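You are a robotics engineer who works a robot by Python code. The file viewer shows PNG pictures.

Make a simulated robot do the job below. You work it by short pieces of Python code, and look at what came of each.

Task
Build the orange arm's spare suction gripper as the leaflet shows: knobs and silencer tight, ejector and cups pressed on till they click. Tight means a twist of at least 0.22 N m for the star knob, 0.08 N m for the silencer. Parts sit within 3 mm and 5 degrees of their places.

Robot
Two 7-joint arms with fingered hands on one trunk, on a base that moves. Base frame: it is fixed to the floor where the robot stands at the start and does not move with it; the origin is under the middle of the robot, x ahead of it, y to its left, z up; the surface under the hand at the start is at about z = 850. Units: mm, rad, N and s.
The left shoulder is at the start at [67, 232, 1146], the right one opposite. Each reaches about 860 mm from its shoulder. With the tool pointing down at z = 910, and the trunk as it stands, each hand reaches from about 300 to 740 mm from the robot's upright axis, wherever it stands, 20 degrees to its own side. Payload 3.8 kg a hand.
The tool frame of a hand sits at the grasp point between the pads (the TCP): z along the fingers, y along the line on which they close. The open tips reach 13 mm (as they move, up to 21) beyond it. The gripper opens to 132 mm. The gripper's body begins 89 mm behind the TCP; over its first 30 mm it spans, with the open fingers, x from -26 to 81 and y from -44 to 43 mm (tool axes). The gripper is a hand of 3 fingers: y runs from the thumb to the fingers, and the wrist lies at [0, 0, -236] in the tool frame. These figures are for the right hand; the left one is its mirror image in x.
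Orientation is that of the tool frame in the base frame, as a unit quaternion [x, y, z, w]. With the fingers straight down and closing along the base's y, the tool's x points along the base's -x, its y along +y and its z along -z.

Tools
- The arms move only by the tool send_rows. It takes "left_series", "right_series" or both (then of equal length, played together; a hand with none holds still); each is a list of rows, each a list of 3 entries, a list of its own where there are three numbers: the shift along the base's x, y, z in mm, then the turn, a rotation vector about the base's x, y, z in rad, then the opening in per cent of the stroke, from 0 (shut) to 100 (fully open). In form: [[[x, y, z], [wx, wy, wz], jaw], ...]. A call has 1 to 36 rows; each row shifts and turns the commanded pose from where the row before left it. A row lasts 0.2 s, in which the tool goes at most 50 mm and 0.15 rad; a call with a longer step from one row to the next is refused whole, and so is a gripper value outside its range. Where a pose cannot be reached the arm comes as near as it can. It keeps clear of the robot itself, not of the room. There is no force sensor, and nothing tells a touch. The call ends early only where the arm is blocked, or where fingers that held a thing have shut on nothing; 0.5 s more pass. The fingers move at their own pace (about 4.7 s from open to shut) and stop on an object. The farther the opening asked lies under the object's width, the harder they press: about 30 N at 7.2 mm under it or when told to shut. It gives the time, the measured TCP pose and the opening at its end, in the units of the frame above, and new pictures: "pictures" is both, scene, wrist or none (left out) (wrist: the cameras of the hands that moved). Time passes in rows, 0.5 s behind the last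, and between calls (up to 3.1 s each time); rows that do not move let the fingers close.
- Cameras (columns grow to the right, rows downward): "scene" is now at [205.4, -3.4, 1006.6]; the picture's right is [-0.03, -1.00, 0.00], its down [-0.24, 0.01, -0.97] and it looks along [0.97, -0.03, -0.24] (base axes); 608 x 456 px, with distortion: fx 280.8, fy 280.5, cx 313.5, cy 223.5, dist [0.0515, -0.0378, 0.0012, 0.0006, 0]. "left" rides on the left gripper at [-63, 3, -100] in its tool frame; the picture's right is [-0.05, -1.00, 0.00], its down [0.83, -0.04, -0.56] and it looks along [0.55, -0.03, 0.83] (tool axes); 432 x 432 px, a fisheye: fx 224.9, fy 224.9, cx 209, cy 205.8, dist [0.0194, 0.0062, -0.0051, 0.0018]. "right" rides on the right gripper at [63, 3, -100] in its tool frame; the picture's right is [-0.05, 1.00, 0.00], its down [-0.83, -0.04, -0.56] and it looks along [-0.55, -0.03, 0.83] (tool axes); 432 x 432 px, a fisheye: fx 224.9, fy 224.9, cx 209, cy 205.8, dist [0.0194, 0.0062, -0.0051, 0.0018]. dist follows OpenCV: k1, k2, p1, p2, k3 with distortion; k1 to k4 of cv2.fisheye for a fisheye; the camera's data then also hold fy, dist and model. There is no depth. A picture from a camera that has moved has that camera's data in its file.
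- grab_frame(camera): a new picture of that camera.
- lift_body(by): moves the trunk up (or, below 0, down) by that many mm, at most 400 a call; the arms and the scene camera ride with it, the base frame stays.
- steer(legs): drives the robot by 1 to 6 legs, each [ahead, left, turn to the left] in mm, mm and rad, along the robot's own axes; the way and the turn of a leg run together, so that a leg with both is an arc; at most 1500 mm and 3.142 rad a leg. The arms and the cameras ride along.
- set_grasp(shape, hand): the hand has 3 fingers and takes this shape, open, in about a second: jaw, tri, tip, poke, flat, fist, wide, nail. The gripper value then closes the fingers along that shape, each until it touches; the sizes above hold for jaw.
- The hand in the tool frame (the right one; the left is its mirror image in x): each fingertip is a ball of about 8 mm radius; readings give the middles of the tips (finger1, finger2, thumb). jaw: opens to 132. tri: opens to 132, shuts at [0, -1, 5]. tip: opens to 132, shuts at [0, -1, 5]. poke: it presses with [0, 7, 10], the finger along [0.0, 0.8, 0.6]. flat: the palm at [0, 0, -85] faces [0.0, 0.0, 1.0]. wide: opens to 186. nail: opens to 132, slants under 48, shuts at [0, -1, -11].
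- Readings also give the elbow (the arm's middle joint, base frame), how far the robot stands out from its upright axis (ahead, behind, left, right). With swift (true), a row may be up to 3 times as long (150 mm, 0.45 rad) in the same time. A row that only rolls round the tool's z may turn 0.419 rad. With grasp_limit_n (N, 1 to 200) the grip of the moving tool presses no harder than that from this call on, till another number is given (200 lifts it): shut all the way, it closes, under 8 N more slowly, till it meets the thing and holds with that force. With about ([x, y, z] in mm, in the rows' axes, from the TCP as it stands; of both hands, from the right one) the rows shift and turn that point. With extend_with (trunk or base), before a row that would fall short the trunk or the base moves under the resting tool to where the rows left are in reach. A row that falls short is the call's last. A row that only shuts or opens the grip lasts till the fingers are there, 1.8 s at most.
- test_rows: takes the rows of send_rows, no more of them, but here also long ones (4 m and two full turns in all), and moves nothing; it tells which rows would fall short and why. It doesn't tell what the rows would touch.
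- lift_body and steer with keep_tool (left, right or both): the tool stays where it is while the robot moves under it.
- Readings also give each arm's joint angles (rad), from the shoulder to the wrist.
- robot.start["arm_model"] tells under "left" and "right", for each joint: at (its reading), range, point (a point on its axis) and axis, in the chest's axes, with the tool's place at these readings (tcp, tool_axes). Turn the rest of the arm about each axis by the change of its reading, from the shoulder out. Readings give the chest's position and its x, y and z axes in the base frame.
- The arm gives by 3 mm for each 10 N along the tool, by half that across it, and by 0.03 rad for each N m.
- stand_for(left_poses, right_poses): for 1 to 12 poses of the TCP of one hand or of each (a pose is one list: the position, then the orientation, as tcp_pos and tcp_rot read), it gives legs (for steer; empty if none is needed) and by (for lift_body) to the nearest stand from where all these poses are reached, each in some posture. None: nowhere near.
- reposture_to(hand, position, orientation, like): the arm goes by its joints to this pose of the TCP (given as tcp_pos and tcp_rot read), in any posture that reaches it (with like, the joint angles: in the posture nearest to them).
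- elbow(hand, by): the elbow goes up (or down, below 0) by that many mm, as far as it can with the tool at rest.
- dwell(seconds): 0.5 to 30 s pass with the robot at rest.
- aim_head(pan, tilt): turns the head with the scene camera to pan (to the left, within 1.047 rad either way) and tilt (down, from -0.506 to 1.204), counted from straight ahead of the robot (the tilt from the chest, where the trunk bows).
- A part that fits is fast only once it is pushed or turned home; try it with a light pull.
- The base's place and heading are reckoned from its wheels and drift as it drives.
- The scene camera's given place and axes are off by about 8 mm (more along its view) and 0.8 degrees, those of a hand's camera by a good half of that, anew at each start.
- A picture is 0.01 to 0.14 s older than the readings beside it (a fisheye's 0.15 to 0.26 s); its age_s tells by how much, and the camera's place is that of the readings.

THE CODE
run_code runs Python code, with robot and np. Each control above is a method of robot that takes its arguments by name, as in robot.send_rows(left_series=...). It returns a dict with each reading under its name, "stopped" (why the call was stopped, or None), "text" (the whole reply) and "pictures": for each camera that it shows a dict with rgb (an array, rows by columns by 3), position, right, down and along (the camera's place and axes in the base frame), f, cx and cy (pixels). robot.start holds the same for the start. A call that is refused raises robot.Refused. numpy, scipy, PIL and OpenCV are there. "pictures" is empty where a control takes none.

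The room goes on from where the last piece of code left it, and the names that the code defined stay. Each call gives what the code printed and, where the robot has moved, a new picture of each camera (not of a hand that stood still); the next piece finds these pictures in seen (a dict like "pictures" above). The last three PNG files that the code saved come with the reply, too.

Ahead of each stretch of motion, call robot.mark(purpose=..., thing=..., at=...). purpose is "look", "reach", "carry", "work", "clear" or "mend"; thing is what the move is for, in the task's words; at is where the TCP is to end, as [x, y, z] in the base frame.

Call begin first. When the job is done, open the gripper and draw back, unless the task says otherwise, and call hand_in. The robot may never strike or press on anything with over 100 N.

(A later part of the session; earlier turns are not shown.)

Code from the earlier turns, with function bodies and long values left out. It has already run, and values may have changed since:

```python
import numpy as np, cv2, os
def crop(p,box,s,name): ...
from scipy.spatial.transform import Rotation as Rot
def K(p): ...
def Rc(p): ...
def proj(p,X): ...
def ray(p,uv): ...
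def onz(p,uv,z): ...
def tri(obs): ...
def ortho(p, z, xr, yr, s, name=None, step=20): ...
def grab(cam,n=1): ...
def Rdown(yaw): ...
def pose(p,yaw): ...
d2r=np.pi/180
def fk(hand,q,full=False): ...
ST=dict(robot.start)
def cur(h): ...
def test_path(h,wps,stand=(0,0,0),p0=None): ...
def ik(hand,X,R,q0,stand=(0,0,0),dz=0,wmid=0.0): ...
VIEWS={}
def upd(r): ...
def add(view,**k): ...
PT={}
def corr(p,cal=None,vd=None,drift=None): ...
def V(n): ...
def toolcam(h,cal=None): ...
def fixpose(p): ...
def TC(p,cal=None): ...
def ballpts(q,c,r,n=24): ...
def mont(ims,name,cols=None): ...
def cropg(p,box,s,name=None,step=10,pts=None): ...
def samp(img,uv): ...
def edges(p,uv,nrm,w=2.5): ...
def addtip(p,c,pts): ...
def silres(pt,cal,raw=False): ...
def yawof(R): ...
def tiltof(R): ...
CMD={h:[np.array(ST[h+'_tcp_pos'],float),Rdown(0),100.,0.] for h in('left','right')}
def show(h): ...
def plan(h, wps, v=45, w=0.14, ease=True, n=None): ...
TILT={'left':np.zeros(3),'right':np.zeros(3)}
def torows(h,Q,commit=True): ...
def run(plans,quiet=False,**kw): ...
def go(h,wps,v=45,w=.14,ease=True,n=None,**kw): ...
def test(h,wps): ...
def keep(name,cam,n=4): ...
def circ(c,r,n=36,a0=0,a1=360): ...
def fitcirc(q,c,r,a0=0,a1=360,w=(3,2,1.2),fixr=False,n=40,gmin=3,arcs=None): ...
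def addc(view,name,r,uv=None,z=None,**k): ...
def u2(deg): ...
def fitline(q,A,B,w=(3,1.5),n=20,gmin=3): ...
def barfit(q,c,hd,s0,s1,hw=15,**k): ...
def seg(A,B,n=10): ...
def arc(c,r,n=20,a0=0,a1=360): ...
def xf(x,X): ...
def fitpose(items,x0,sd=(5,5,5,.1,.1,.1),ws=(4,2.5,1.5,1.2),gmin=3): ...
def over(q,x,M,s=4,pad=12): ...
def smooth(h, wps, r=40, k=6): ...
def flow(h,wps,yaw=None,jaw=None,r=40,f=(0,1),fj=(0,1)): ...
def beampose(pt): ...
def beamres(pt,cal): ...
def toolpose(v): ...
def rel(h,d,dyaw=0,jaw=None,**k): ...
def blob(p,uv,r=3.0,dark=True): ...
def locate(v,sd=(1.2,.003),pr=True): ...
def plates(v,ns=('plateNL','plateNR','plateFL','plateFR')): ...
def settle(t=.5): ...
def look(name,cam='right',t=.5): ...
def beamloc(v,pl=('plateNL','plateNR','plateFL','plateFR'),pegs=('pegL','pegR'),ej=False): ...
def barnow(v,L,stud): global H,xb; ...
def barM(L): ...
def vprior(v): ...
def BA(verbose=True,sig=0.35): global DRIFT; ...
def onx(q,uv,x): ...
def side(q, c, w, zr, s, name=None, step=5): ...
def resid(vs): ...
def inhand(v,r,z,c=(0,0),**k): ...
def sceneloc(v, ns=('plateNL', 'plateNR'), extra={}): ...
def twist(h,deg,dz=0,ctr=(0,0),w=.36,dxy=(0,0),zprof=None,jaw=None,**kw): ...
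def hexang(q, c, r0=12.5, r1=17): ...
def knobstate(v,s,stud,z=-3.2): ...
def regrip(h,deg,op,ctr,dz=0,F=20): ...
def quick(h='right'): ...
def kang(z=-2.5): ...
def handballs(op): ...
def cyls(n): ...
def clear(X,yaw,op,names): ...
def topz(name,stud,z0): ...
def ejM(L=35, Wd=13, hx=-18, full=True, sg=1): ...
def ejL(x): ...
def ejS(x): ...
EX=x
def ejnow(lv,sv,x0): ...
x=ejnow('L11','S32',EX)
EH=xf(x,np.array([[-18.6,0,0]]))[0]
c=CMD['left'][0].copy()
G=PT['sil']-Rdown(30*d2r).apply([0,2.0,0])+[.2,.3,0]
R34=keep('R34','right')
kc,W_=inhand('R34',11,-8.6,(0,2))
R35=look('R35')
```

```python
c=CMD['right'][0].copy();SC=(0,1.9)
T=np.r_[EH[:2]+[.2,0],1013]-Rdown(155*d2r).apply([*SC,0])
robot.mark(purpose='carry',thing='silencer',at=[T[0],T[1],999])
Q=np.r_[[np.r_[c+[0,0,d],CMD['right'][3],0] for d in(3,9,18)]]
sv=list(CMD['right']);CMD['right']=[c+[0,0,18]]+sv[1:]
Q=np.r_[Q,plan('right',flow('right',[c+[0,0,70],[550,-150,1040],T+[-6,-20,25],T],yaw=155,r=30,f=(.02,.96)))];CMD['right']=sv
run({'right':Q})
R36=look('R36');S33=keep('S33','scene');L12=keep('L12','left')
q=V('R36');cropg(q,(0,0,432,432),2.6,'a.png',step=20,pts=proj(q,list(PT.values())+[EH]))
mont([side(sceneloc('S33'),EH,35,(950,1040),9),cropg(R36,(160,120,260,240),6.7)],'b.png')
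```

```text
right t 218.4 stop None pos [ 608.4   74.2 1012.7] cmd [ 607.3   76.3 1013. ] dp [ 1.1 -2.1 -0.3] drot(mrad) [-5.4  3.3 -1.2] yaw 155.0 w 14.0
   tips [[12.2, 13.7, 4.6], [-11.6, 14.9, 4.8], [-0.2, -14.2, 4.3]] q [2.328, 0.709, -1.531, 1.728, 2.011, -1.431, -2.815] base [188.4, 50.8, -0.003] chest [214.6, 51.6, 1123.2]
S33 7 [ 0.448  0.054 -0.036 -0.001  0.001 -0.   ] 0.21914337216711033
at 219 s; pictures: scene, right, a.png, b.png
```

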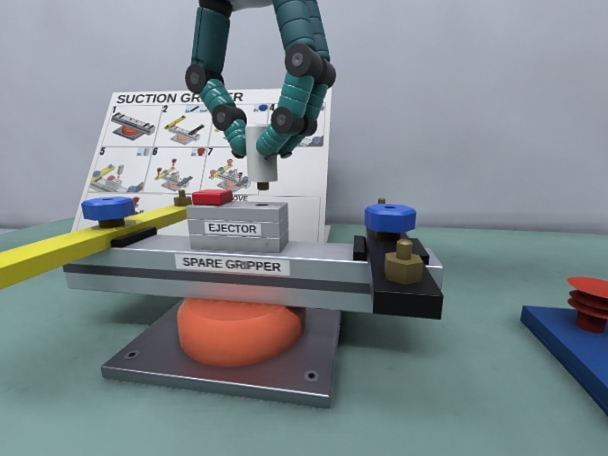

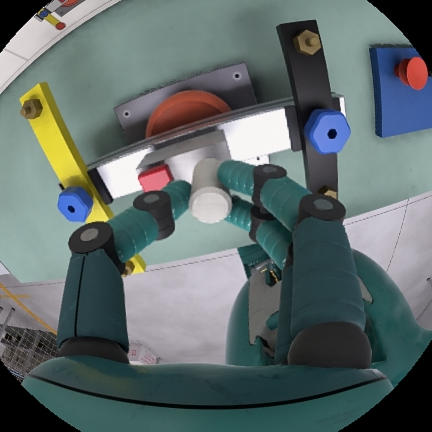

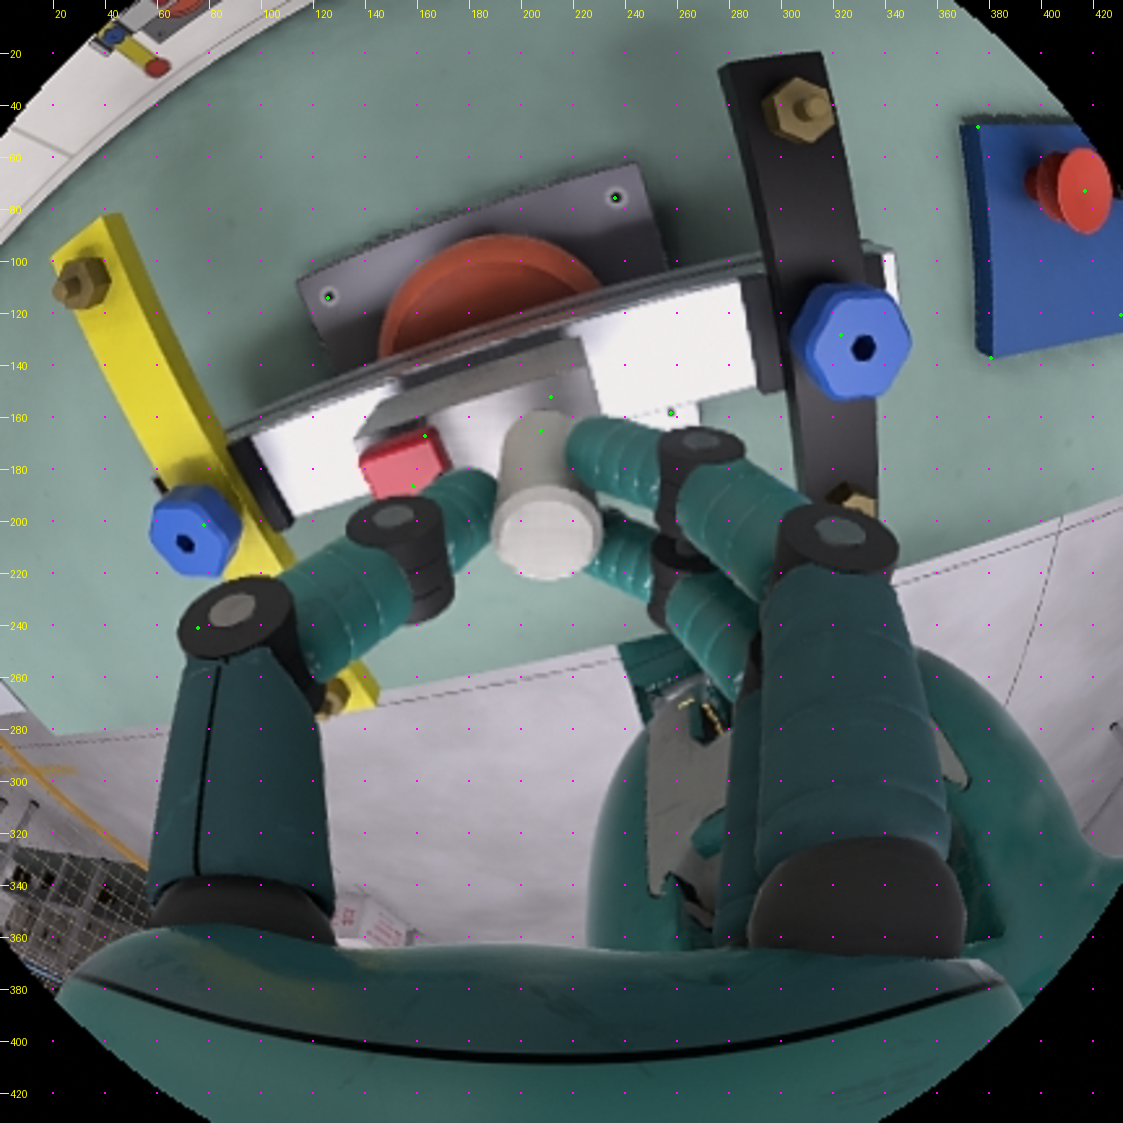

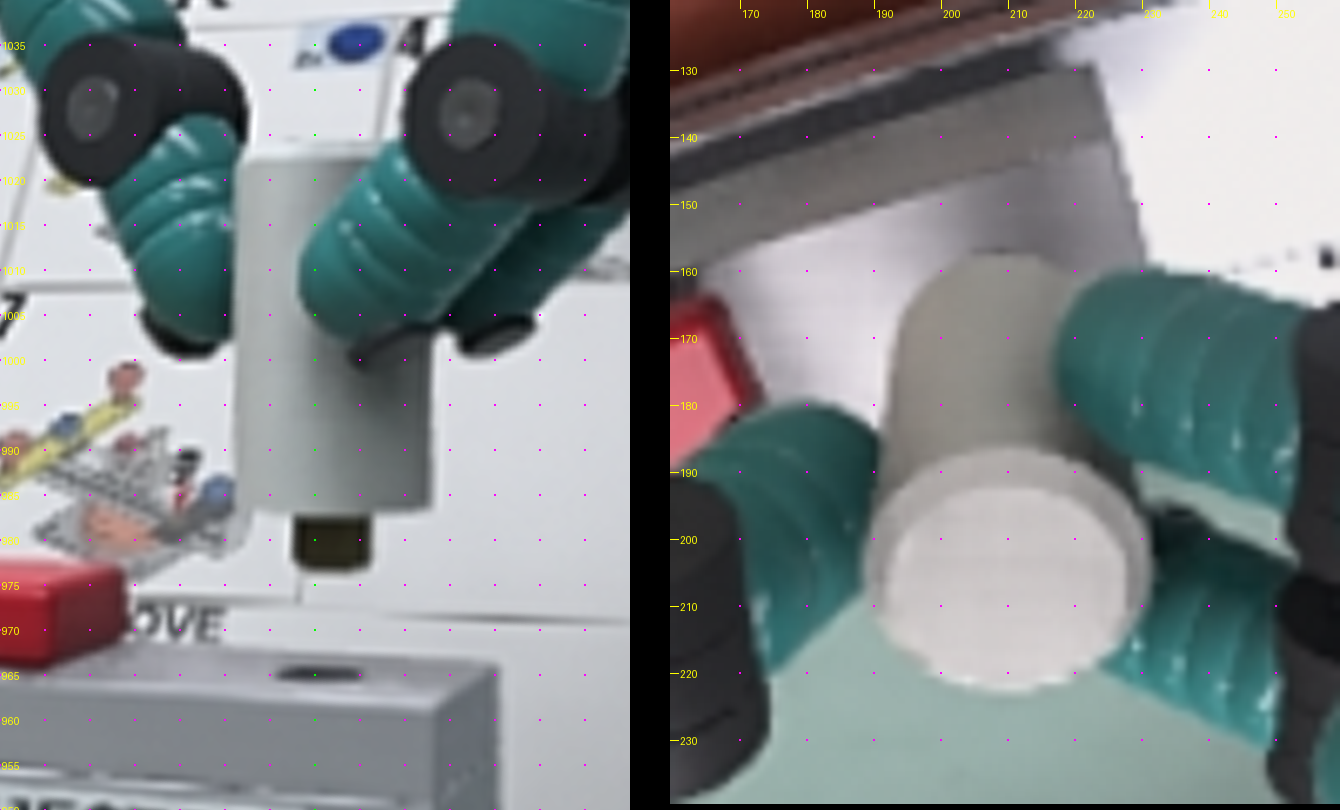

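```python
plates('R36',('plateFL','plateFR','plateNR'))
PT['kL']=np.r_[PT['studL'][:2],966.1];PT['kR']=np.r_[PT['studR'][:2],966.1]
addc('R36','kL',4);addc('R36','kR',4);addc('R36','red1',20,w=(2,1));locate('R36');resid(['R36'])
def camaz(q,x): 
    d=Rot.from_rotvec(x[3:6]).inv().apply(q['position']-x[:3]);return np.arctan2(d[1],d[0])/d2r,np.hypot(d[0],d[1])
def limb(q,x,r,z0,z1,s,n=8):
    az,D=camaz(q,x);a=az+s*np.arccos(r/D)/d2r;p=r*u2(a);return seg(p+[0,0,z0],p+[0,0,z1],n)   # s=+1: right as seen upright from the camera
def farc(q,x,r,z,a0,a1,n=12):
    az,D=camaz(q,x);return arc([0,0,z],r,n,az+a0,az+a1)
def silfit(rv,sv,x0,show_=True):
    qR=V(rv);qS=V(sv)
    mR=lambda x:np.concatenate([farc(qR,x,11,0,-20,80),limb(qR,x,11,2,28,1),farc(qR,x,11,38,-100,100,24),farc(qR,x,9,40,-70,70,14)])
    mS=lambda x:np.concatenate([limb(qS,x,11,1,14,1),limb(qS,x,11,8,15,-1),farc(qS,x,11,0,30,80,5),limb(qS,x,x[6],-1.5,-5.5,1,5),limb(qS,x,x[6],-1.5,-5.5,-1,5)])
    x,e,m=fitpose([(qR,mR),(qS,mS)],x0,(3,3,3,.02,.02,.001,.5),ws=(2.5,1.5,1.2));print(x,e,m)
    if show_: mont([over(qR,x,mR,8),over(qS,x,mS,10)],'a.png')
    return x
tp,tR=toolpose('R36');xs=silfit('R36','S33',np.r_[tp+tR.apply([0,1.9,29.5]),0,0,0,4.2])
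qS=V('S33');hs=blob(S33,proj(qS,EH)[0],2.5);print('port seen',onz(qS,hs,965.2),'stem',xf(xs,np.array([[0,0,-7.]])),EH, 'in hand',tR.inv().apply(xf(xs,np.array([[0,0,-7.],[0,0,38]]))-tp))
```

```text
R36 vd [-0.11  0.48  0.62] [ 0.7 -0.   1.1] {'plateFL': 0.1, 'plateFR': 0.0, 'plateNR': 0.1}
R36 kL [631.9 206.  966.1] r 3.84 res 0.11 40 [ 70.8 208.7]
R36 kR [588.7 -20.5 966.1] r 3.98 res 0.08 40 [331.9 133.5]
R36 red1 [ 586.8 -188.9  902. ] r 20.19 res 0.13 40 [417.3  73.1]
R36 vd [-0.35  0.37  0.15] [ 1.7 -0.7  2.7] {'plateFL': 0.2, 'plateFR': 0.1, 'plateNR': 0.2, 'kL': 0.3, 'kR': 0.2, 'red1': 0.1}
R36 [ 0.598 -1.989  0.05 ] [-1.366  4.05  -4.332]
[607.38   72.779 983.84    0.008  -0.008  -0.      4.436] [0.096 0.06  0.128 0.002 0.003 0.001 0.094] 0.10077678687615217
port seen [607.358  75.578 965.2  ] stem [[607.434  72.835 976.84 ]] [606.345  74.538 965.277] in hand [[ 0.261  1.41  36.213]
 [-0.04   2.012 -8.782]]
at 219 s; pictures: a.png
```

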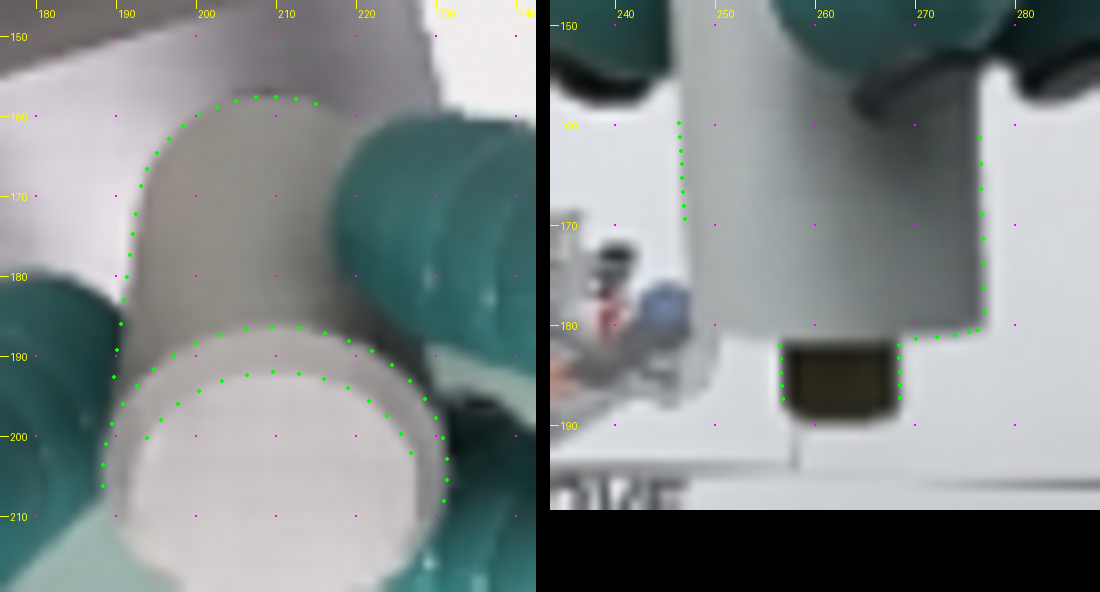

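```python
c=CMD['right'][0].copy();PORT=np.array([606.65,74.3,965.2])
go('right',[(c+[-.75,1.35,-6],None,None),(c+[-.75,1.35,-14.5],None,None)],v=3.5)
def silnow(rv,sv,pl=('plateFL','plateFR'),ks=('kL','kR')):
    look(rv);keep(sv,'scene');sceneloc(sv);plates(rv,pl)
    for k in ks: addc(rv,k,4)
    locate(rv);resid([rv])
silnow('R37','S34');tp,tR=toolpose('R37');xs=silfit('R37','S34',np.r_[tp+tR.apply([0,1.6,29.3]),0,0,0,4.4],False)
side(V('S34'),PORT,30,(950,1020),12,'b.png')
```

```text
right t 220.2 stop None pos [607.8  75.8 998.9] cmd [606.6  77.6 998.5] dp [ 1.2 -1.8  0.4] drot(mrad) [-1.5  2.4 -7.1] yaw 155.0 w 13.3
   tips [[12.2, 13.7, 4.6], [-11.5, 14.9, 5.7], [-0.2, -14.2, 4.3]] q [2.306, 0.702, -1.538, 1.742, 1.984, -1.408, -2.8] base [188.4, 50.8, -0.003] chest [214.5, 51.5, 1123.2]
S34 7 [ 0.484  0.112 -0.035 -0.001  0.001 -0.   ] 0.22399825720589206
R37 vd [-0.3   0.06  0.71] [ 0.3 -0.   0.6] {'plateFL': 0.2, 'plateFR': 0.1}
R37 kL [632.  205.6 966.1] r 3.84 res 0.1 40 [ 64.4 216.3]
R37 kR [588.6 -20.2 966.1] r 3.99 res 0.08 40 [342.3 138. ]
R37 vd [-0.43 -0.17  0.57] [ 1.3 -0.7  3.2] {'plateFL': 0.2, 'plateFR': 0.2, 'kL': 0.3, 'kR': 0.2}
R37 [ 0.772 -2.076  0.77 ] [-0.193  1.664 -3.858]
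[606.608  73.952 969.704  -0.002  -0.007  -0.      4.403] [0.111 0.066 0.277 0.003 0.003 0.001 0.11 ] 0.11929756236327865
at 221 s; pictures: scene, right, b.png
```

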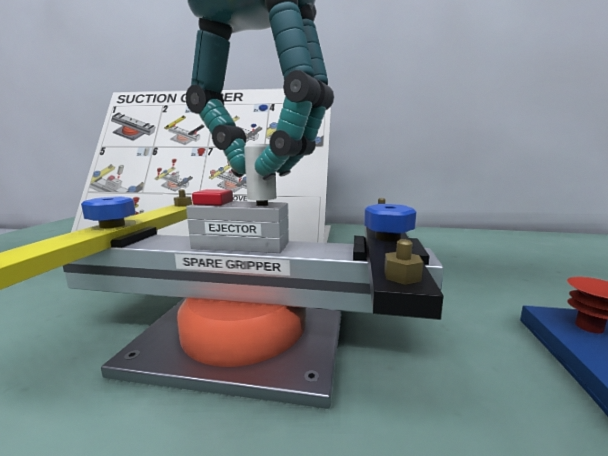

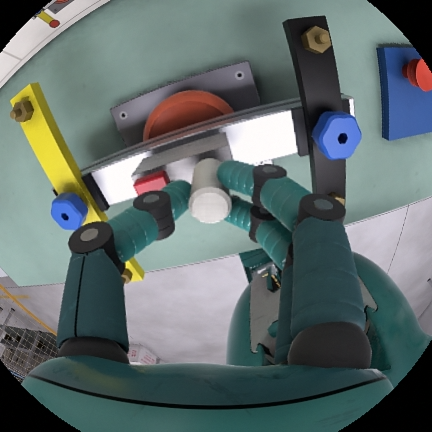

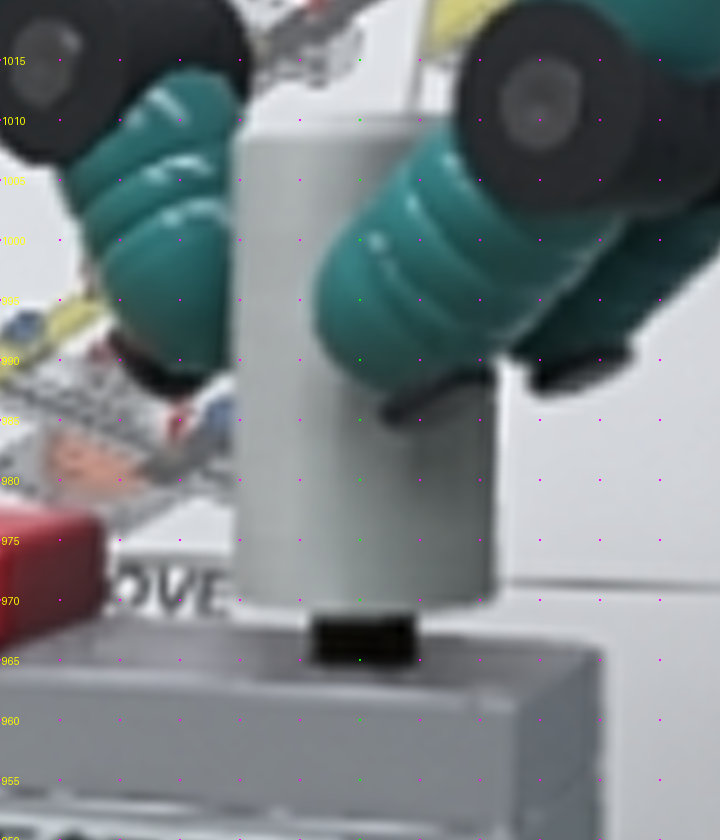

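```python
robot.mark(purpose='work',thing='silencer',at=[606.6,74.3,994])
SC=(0,1.7)
twist('right',-335,ctr=SC,zprof=([0,.08,1],[0,-1.2,-2.2]),w=.4)
silnow('R38','S35',ks=('kR',))
def gap(sv):
    q=V(sv);d=np.r_[(PORT[:2]-q['position'][:2]),0];d/=np.linalg.norm(d);n=np.array([d[1],-d[0],0])
    zs=np.arange(1000,1012,.05);o=[]
    for a in(-7,-4,0,4,7):
        X=np.r_[PORT[:2],0]+a*n-np.sqrt(121-a*a)*d+np.c_[0*zs,0*zs,zs];I=samp(q['rgb'],proj(q,X)).mean(1);g=I[16:]-I[:-16];o.append(round(float(zs[8+g.argmax()]),2))
    return o
print(gap('S34'),gap('S35'))
mont([side(V(s),PORT,25,(955,1020),10) for s in('S34','S35')]+[cropg(R38,(165,145,255,235),6)],'a.png')
```

```text
right t 224.5 stop None pos [606.5  75.3 998.7] cmd [605.9  77.8 996.3] dp [ 0.6 -2.5  2.4] drot(mrad) [-4.  4. -4.] yaw -180.0 w 14.3
   tips [[11.5, 13.1, 4.4], [-12.2, 13.6, 4.8], [-0.7, -14.5, 2.5]] q [2.677, 0.618, -2.026, 1.738, 2.361, -1.07, 2.805] base [188.4, 50.8, -0.003] chest [214.5, 51.5, 1123.1]
S35 7 [ 0.542 -0.225  0.07   0.     0.001  0.001] 0.3443159303630523
R38 vd [ 0.32  0.44 -0.24] [ 0.4 -0.2  0. ] {'plateFL': 0.0, 'plateFR': 0.1}
R38 kR [588.5 -20.8 966.1] r 3.9 res 0.11 40 [333.7 190.8]
R38 vd [ 0.39  0.49 -0.84] [0.5 0.1 0.2] {'plateFL': 0.1, 'plateFR': 0.2, 'kR': 0.1}
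R38 [ 1.012 -1.979  1.563] [-3.457  4.085 -3.778]
[1008.55, 1008.5, 1008.55, 1002.5, 1010.4] [1007.3, 1007.4, 1007.4, 1007.3, 1007.25]
Traceback (most recent call last):
  File "code72", line 13, in <module>
    mont([side(V(s),PORT,25,(955,1020),10) for s in('S34','S35')]+[cropg(R38,(165,145,255,235),6)],'a.png')
                                                                         ^^^
NameError: name 'R38' is not defined
at 225 s; pictures: scene, right
```

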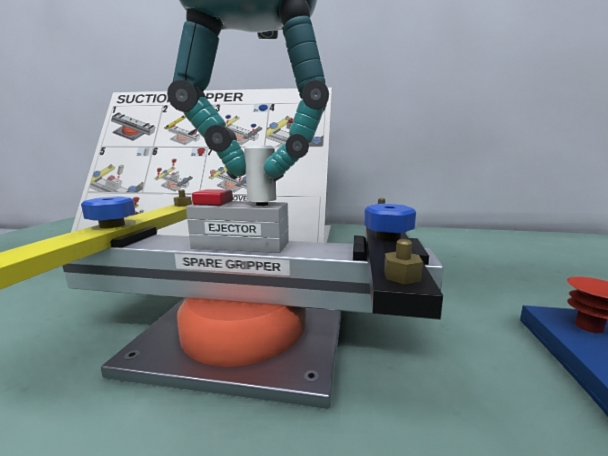

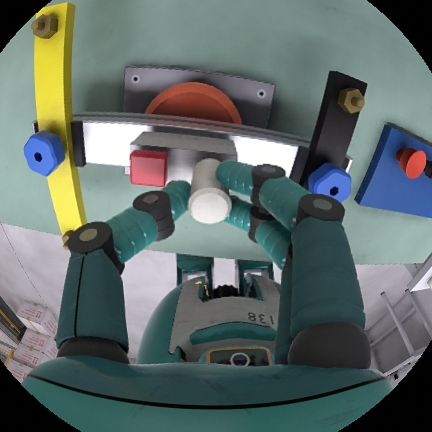

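```python
mont([side(V(s),PORT,25,(955,1020),10) for s in('S34','S35')]+[cropg(VIEWS['R38'],(165,145,255,235),6)],'a.png')
```

```text
at 225 s; pictures: a.png
```

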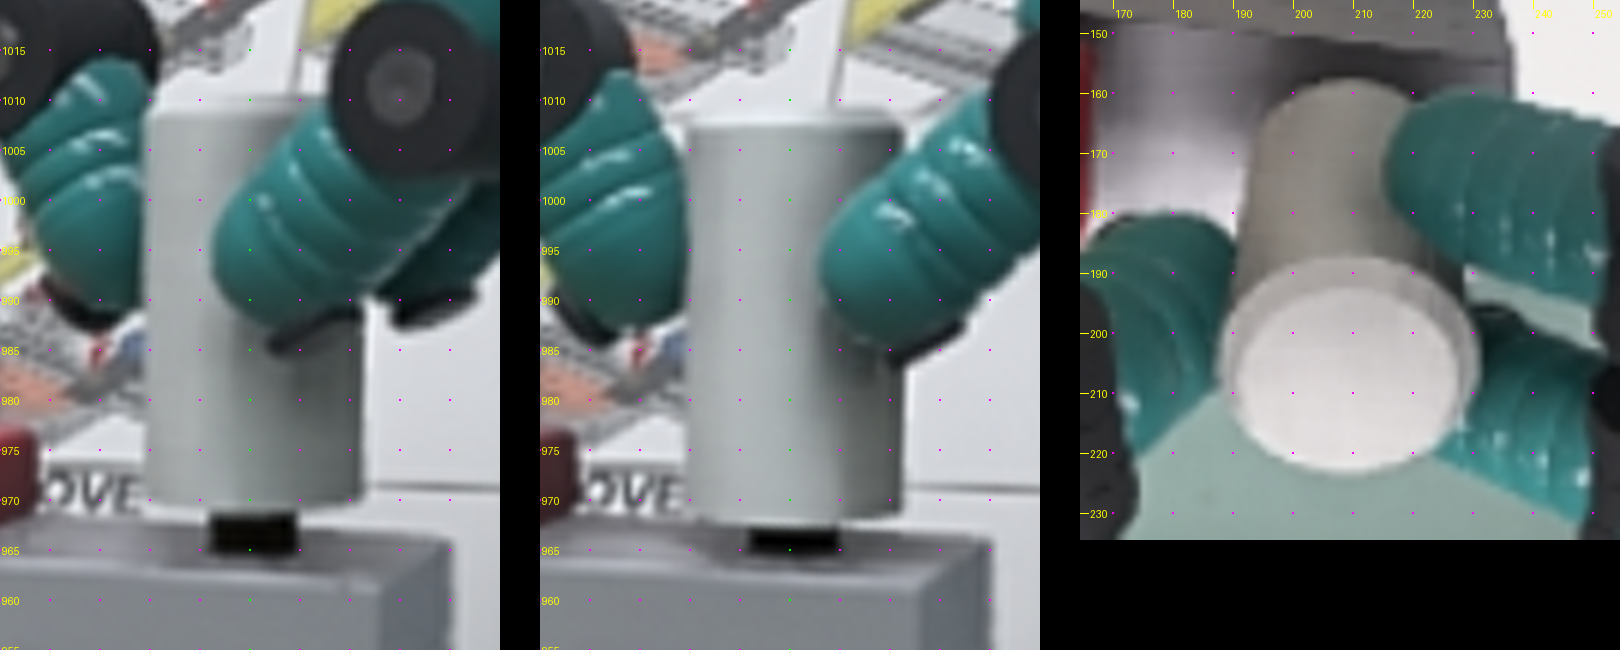

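```python
def silstroke(b,dz0=0,F=14,dxy=(0,0),turn=None):
    go('right',[(None,None,24)],ease=False,quiet=True)
    twist('right',b,ctr=SC,dz=dz0,w=.4,quiet=True,dxy=dxy)
    go('right',[(None,None,0)],ease=False,grasp_limit_n=F,quiet=True)
    assert 10<ST['right_width']<20,ST['right_width']
    t=b if turn is None else turn
    twist('right',-t,ctr=SC,dz=-1.0*t/360,w=.4)
for i,sv in enumerate(('S36','S37')):
    silstroke(338,dz0=1.2 if i==0 else 0,dxy=(0,-.4) if i==0 else (0,0))
    keep(sv,'scene');sceneloc(sv);print(gap(sv))
R39=keep('R39','right')
mont([side(V(s),PORT,25,(955,1020),10) for s in('S36','S37')]+[cropg(R39,(165,145,255,235),6)],'a.png')
```

```text
right t 235.2 stop None pos [606.4  76.6 997. ] cmd [605.9  77.4 996.6] dp [ 0.5 -0.8  0.4] drot(mrad) [0. 0. 2.] yaw -180.0 w 12.8
   tips [[11.7, 12.5, 5.1], [-12.6, 13.3, 4.8], [-0.1, -16.2, 4.2]] q [2.667, 0.623, -2.018, 1.749, 2.346, -1.066, 2.815] base [188.4, 50.8, -0.003] chest [214.5, 51.5, 1123.3]
S36 7 [ 0.375  0.214 -0.062 -0.002  0.     0.   ] 0.9925992166462265
[1006.2, 1006.2, 1006.2, 1006.2, 1006.1]
right t 245.7 stop None pos [606.2  76.  995.2] cmd [605.9  77.4 995.6] dp [ 0.3 -1.4 -0.4] drot(mrad) [-0.  2. -4.] yaw -180.0 w 13.7
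   tips [[12.0, 15.0, 5.2], [-11.9, 12.7, 5.0], [-0.2, -14.7, 4.1]] q [2.658, 0.628, -2.0, 1.749, 2.33, -1.079, 2.833] base [188.4, 50.8, -0.003] chest [213.5, 52.1, 1121.4]
S37 7 [ 0.543 -0.406  0.173  0.     0.002  0.001] 0.9308655146638216
[1004.65, 1004.65, 1004.65, 1004.65, 1004.65]
at 246 s; pictures: scene, a.png
```

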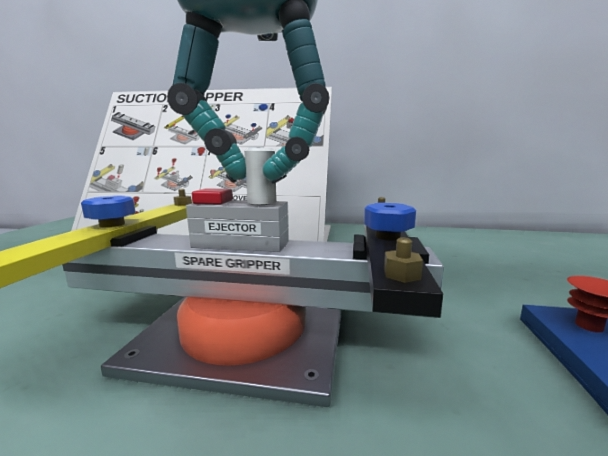

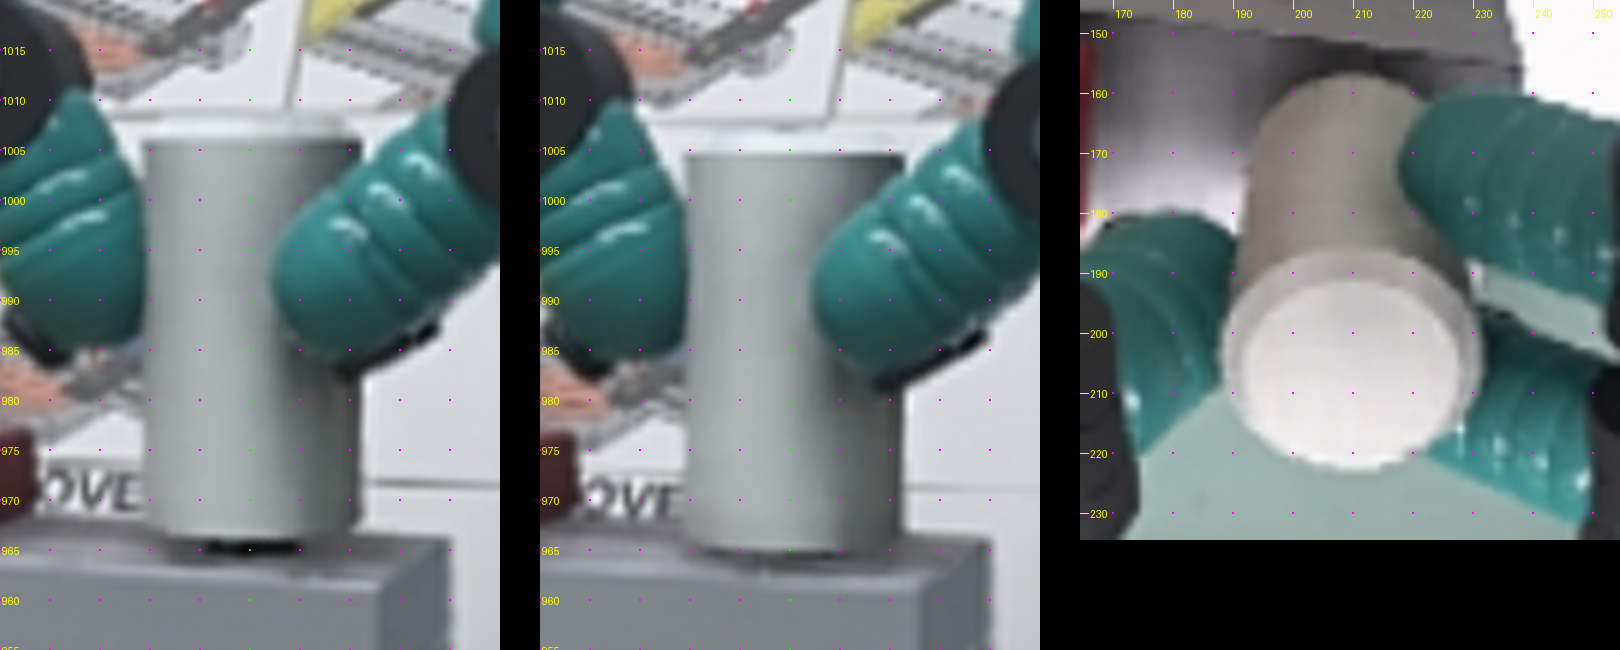

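```python
go('right',[(None,None,24)],ease=False,quiet=True)
twist('right',340,ctr=SC,dz=-.4,w=.4,quiet=True)
go('right',[(None,None,0)],ease=False,grasp_limit_n=14)
def sc():
    p=quick();c,r_,e,E=fitcirc(TC(p),[0,1.9,-8.6],11);print(round(CMD['right'][3]/d2r),c.round(2),round(r_,2),ST['right_fingertips'],(1000*(cur('right')[1]*CMD['right'][1].inv()).as_rotvec()).round(0));return cropg(p,(165,145,255,235),5)
ims=[sc()]
twist('right',-255,ctr=SC,dz=-.9,w=.4,quiet=True);ims.append(sc())
twist('right',-88,ctr=SC,dz=-.1,w=.25,quiet=True);ims.append(sc())
R40=look('R40');keep('S38','scene');sceneloc('S38');print(gap('S38'));show('right')
mont(ims+[side(V('S38'),PORT,25,(955,1020),8)],'a.png')
```

```text
right t 252.4 stop None pos [605.8  77.5 996.3] cmd [606.5  77.3 995.2] dp [-0.7  0.2  1.1] drot(mrad) [ 0.3  2.  -2.6] yaw 160.0 w 13.5
   tips [[12.1, 15.7, 4.6], [-12.0, 12.6, 4.9], [-0.2, -15.1, 3.5]] q [2.086, 0.663, -1.251, 1.752, 1.805, -1.627, -2.805] base [188.4, 50.8, -0.003] chest [215.8, 51.7, 1121.9]
160 [ 1.46  1.87 -8.6 ] 11.16 [[12.1, 15.7, 4.6], [-12.0, 12.6, 4.9], [-0.2, -15.1, 3.5]] [ 0.  2. -3.]
-95 [ 0.92  1.76 -8.6 ] 11.16 [[12.1, 14.6, 5.3], [-12.2, 11.8, 4.2], [-0.2, -15.1, 3.5]] [-6. -3. -6.]
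-183 [ 1.06  1.9  -8.6 ] 11.15 [[12.4, 16.3, 4.8], [-11.8, 12.8, 5.1], [-0.2, -15.1, 3.5]] [-2.  4. -6.]
S38 7 [ 0.232 -0.101 -0.001 -0.001  0.     0.001] 0.07530206434057618
[1008.1, 1008.05, 1007.35, 1003.85, 1003.65]
right t 258.0 stop None pos [605.2  76.  994.1] cmd [606.   77.4 994.2] dp [-0.8 -1.4 -0.1] drot(mrad) [-1.9  2.1 -1.6] yaw -183.0 w 14.0
   tips [[12.4, 16.3, 4.8], [-11.8, 12.8, 5.1], [-0.2, -15.1, 3.5]] q [2.66, 0.625, -2.005, 1.751, 2.334, -1.075, 2.883] base [188.4, 50.8, -0.003] chest [215.6, 51.7, 1122.4]
at 258 s; pictures: scene, a.png
```

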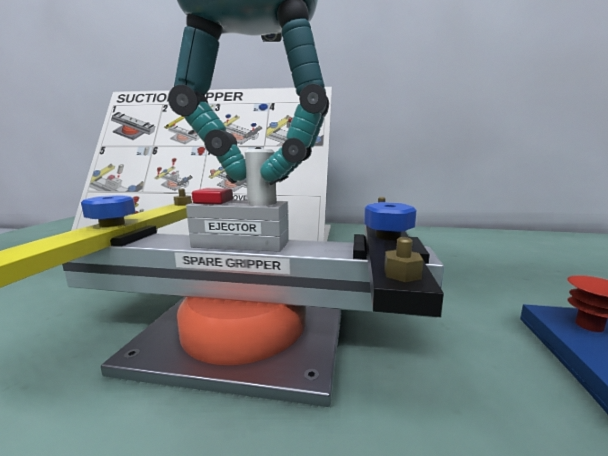

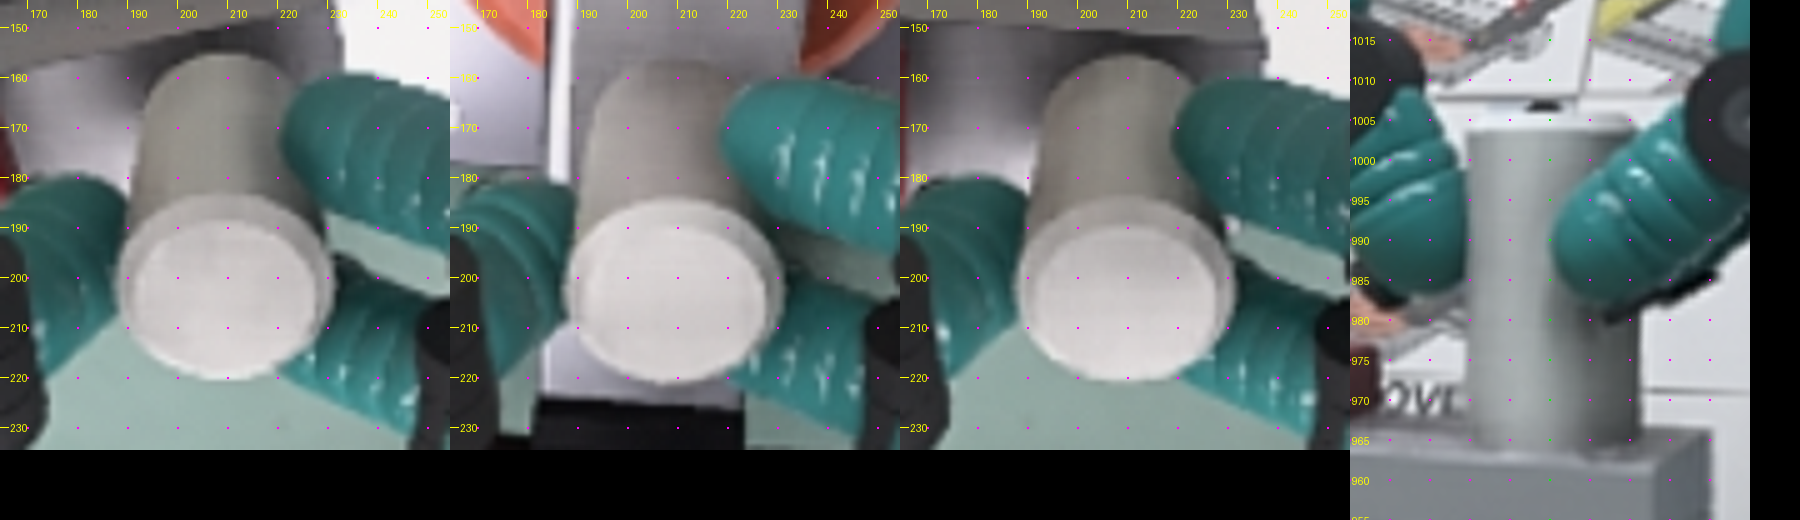

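```python
go('right',[(None,None,24)],ease=False,quiet=True)
twist('right',335,ctr=SC,dz=0,w=.4,quiet=True,dxy=(.4,-.1))
go('right',[(None,None,0)],ease=False,grasp_limit_n=15)
def sc():
    global LC
    p=quick();c,r_,e,E=fitcirc(TC(p),[0,1.9,-8.6],11);LC=c;print(round(CMD['right'][3]/d2r),c.round(2),round(r_,2),ST['right_fingertips'],(1000*(cur('right')[1]*CMD['right'][1].inv()).as_rotvec()).round(0));return cropg(p,(165,145,255,235),5)
ims=[sc()];c0=LC.copy()
for d in(150,50,50):
    twist('right',-d,ctr=SC,dz=-d/360*.8,w=.36 if d>100 else .22,quiet=True);ims.append(sc())
    if LC[0]-c0[0]<-1.3: break
R41=look('R41');keep('S39','scene');sceneloc('S39');print(gap('S39'));show('right')
mont(ims+[side(V(s),PORT,25,(955,1015),7.5) for s in('S38','S39')],'a.png',3)
```

```text
right t 264.5 stop None pos [608.1  77.1 992.8] cmd [607.1  77.1 994.2] dp [ 1.   0.  -1.4] drot(mrad) [-1.   4.4 -2.2] yaw 152.0 w 14.0
   tips [[12.2, 14.9, 4.7], [-12.4, 14.7, 5.1], [-0.1, -14.7, 4.6]] q [2.082, 0.661, -1.257, 1.745, 1.805, -1.623, -2.674] base [188.4, 50.9, -0.003] chest [215.2, 51.4, 1122.3]
152 [-0.27  1.57 -8.6 ] 11.18 [[12.2, 14.9, 4.7], [-12.4, 14.7, 5.1], [-0.1, -14.7, 4.6]] [-1.  4. -2.]
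2 [-0.82  2.36 -8.6 ] 11.05 [[12.4, 7.9, 2.2], [-12.0, 18.2, 5.3], [-0.2, -12.7, 3.8]] [-4. -0.  1.]
-48 [-1.21  2.59 -8.6 ] 11.32 [[12.4, 7.9, 2.2], [-12.3, 18.7, 5.1], [-0.1, -11.6, 3.1]] [1. 2. 2.]
-98 [-0.74  2.27 -8.6 ] 11.14 [[12.4, 7.9, 2.2], [-12.3, 18.7, 5.1], [0.0, -11.9, 3.8]] [ 3. -0.  2.]
S39 7 [-0.095  0.098 -0.124 -0.002 -0.001 -0.   ] 0.26192211962688816
[1010.75, 1007.6, 1011.55, 1004.9, 1004.75]
right t 270.4 stop None pos [604.4  74.9 995.3] cmd [604.6  75.8 993.7] dp [-0.2 -0.9  1.6] drot(mrad) [ 2.8 -0.2  2.4] yaw -98.0 w 11.1
   tips [[12.5, 6.9, 4.0], [-12.3, 18.7, 5.1], [0.0, -11.9, 3.8]] q [2.44, 0.698, -1.721, 1.766, 2.093, -1.258, 1.557] base [188.4, 50.8, -0.003] chest [213.2, 51.9, 1124.6]
at 270 s; pictures: scene, right, a.png
```

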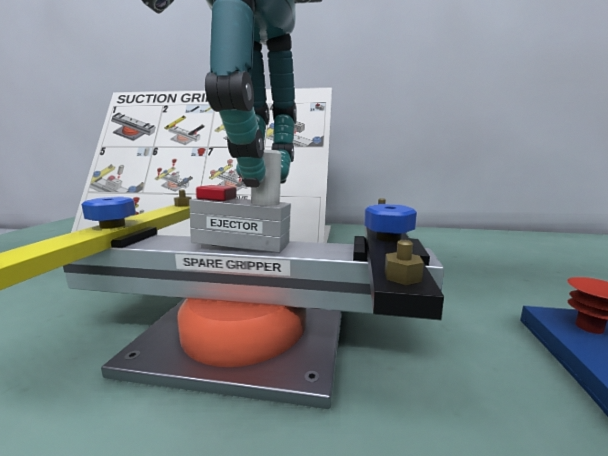

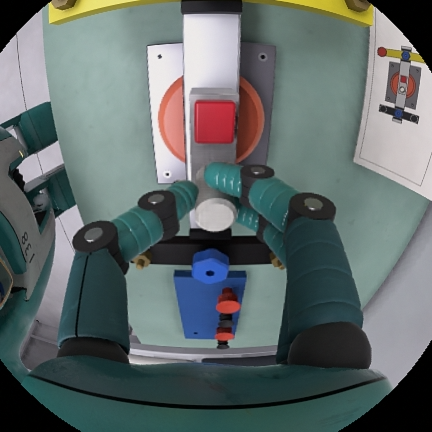

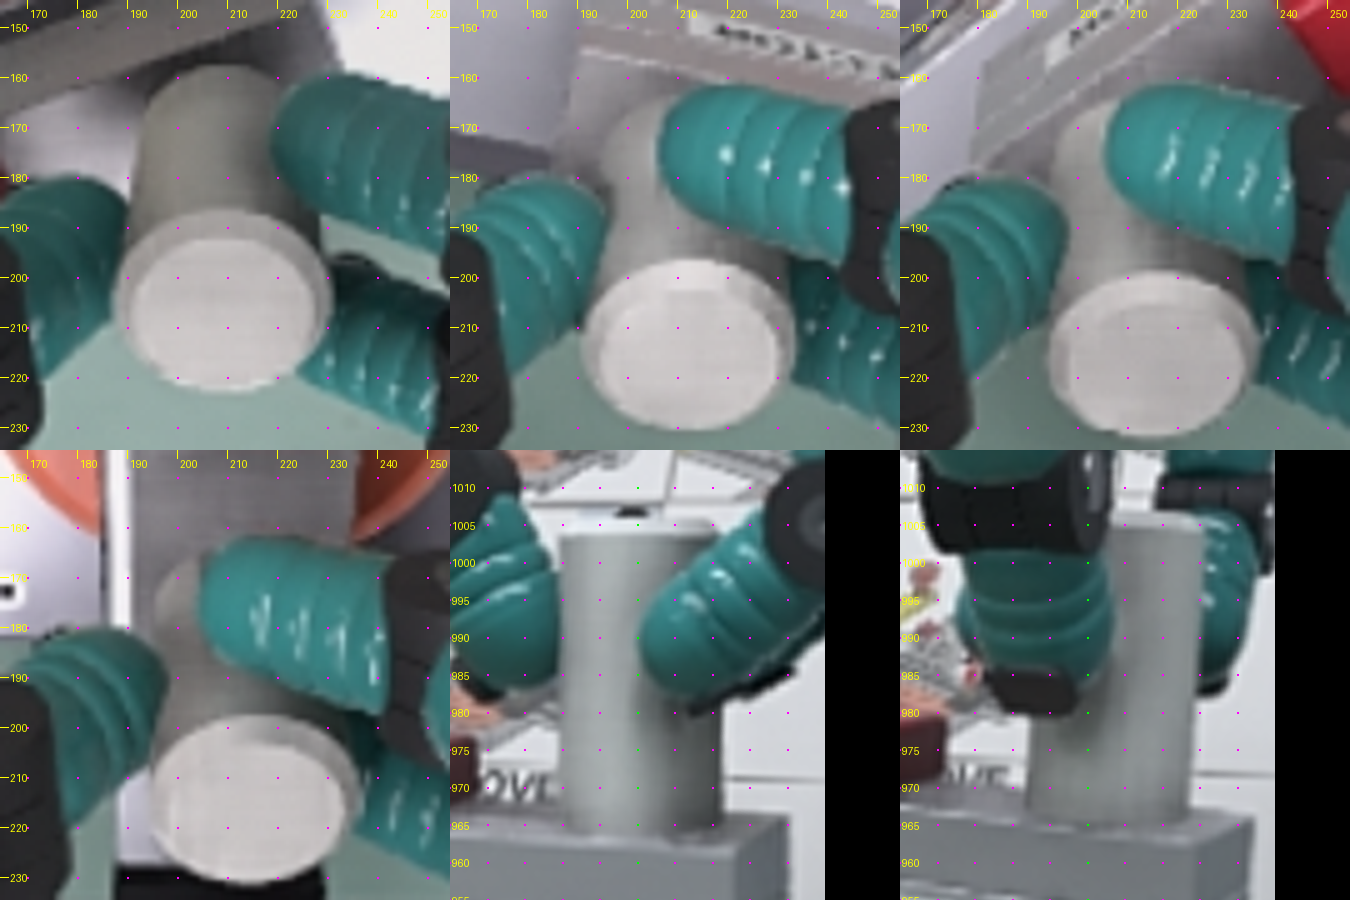

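```python
mont([cropg(VIEWS[s],(170,130,310,270),6) for s in('S38','S39')],'a.png')
def ejS2(x):
    L,W,H=35.84,13.73,34.24
    return np.concatenate([seg([L-1,W,-H],[-L+1,W,-H],16),seg([L,W,-H+1],[L,W,-2],10),seg([-L,-W,-2],[-L,-W,-H+2],10),seg([-L,-W+2,-H],[-L,W-4,-H],6),seg([-L+2,W,0],[5,W,0],10)])
def ejs(sv):
    x,e,m=fitpose([(V(sv),ejS2)],[610,92.8,965.2,0,0,79.4*d2r],(.7,3,3,.05,.03,.005),ws=(5,3,2,1.5,1.2));print(sv,x[:3],m,'ypr',Rot.from_rotvec(x[3:6]).as_euler('ZYX',degrees=True),xf(x,np.array([[22,0,-34.24],[-22,0,-34.24]])).round(1).tolist());return x
for s in('S33','S38','S39'): ejs(s)
print(fitcirc(TC(R41),[-6,5,-8.6],11)[:3])
```

```text
S33 [610.119  92.648 963.547] 0.17368547344428742 ypr [79.353  1.093  2.691] [[612.5, 113.9, 928.9], [604.4, 70.7, 929.8]]
S38 [610.003  92.686 963.582] 0.1465280933785943 ypr [79.34   1.058  2.388] [[612.6, 113.9, 929.0], [604.4, 70.7, 929.8]]
S39 [610.728  91.078 962.649] 0.16725359931756903 ypr [79.501 -0.44   5.121] [[611.8, 113.5, 928.7], [603.8, 70.3, 928.4]]
(array([-6.48 ,  4.551, -8.6  ]), np.float64(11.072520184054062), 0.2018837160459288)
at 270 s; pictures: a.png
```

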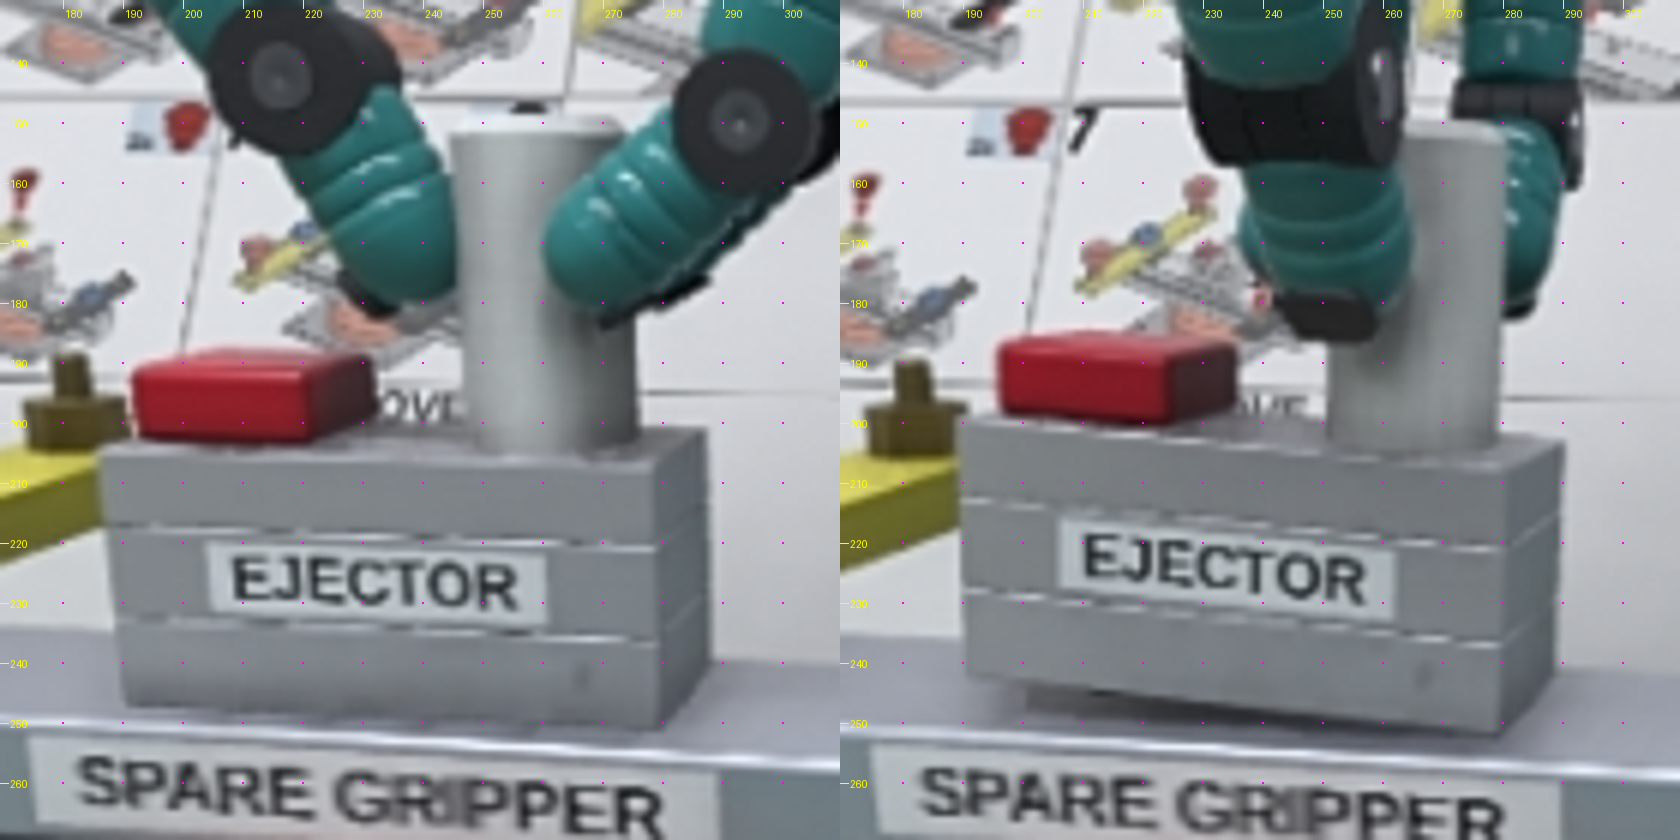

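```python
c=CMD['right'][0]
robot.mark(purpose='mend',thing='ejector',at=[float(a) for a in c])
go('right',[(None,None,33)],ease=False)
R42=look('R42');keep('S40','scene');sceneloc('S40');show('right')
mont([cropg(VIEWS[s],(170,130,310,270),6) for s in('S38','S40')],'a.png')
```

```text
right t 271.9 stop None pos [604.9  73.7 995.1] cmd [604.6  75.8 993.7] dp [ 0.3 -2.1  1.4] drot(mrad) [ 1.3 -1.5 -0.5] yaw -98.0 w 45.3
   tips [[12.0, 30.9, 5.3], [-12.0, 30.7, 4.7], [0.0, -30.7, 3.4]] q [2.44, 0.698, -1.723, 1.768, 2.093, -1.26, 1.559] base [188.4, 50.8, -0.003] chest [213.2, 51.6, 1124.6]
S40 7 [-0.007  0.145 -0.002 -0.002 -0.001  0.   ] 0.16538728227536126
right t 272.4 stop None pos [604.9  73.8 995.1] cmd [604.6  75.8 993.7] dp [ 0.3 -2.   1.4] drot(mrad) [ 1.3 -1.5 -0.5] yaw -98.0 w 45.0
   tips [[12.2, 30.4, 4.2], [-12.4, 29.8, 4.7], [0.0, -30.7, 3.4]] q [2.44, 0.698, -1.723, 1.768, 2.093, -1.26, 1.559] base [188.4, 50.8, -0.003] chest [213.2, 51.5, 1124.6]
at 272 s; pictures: scene, right, a.png
```

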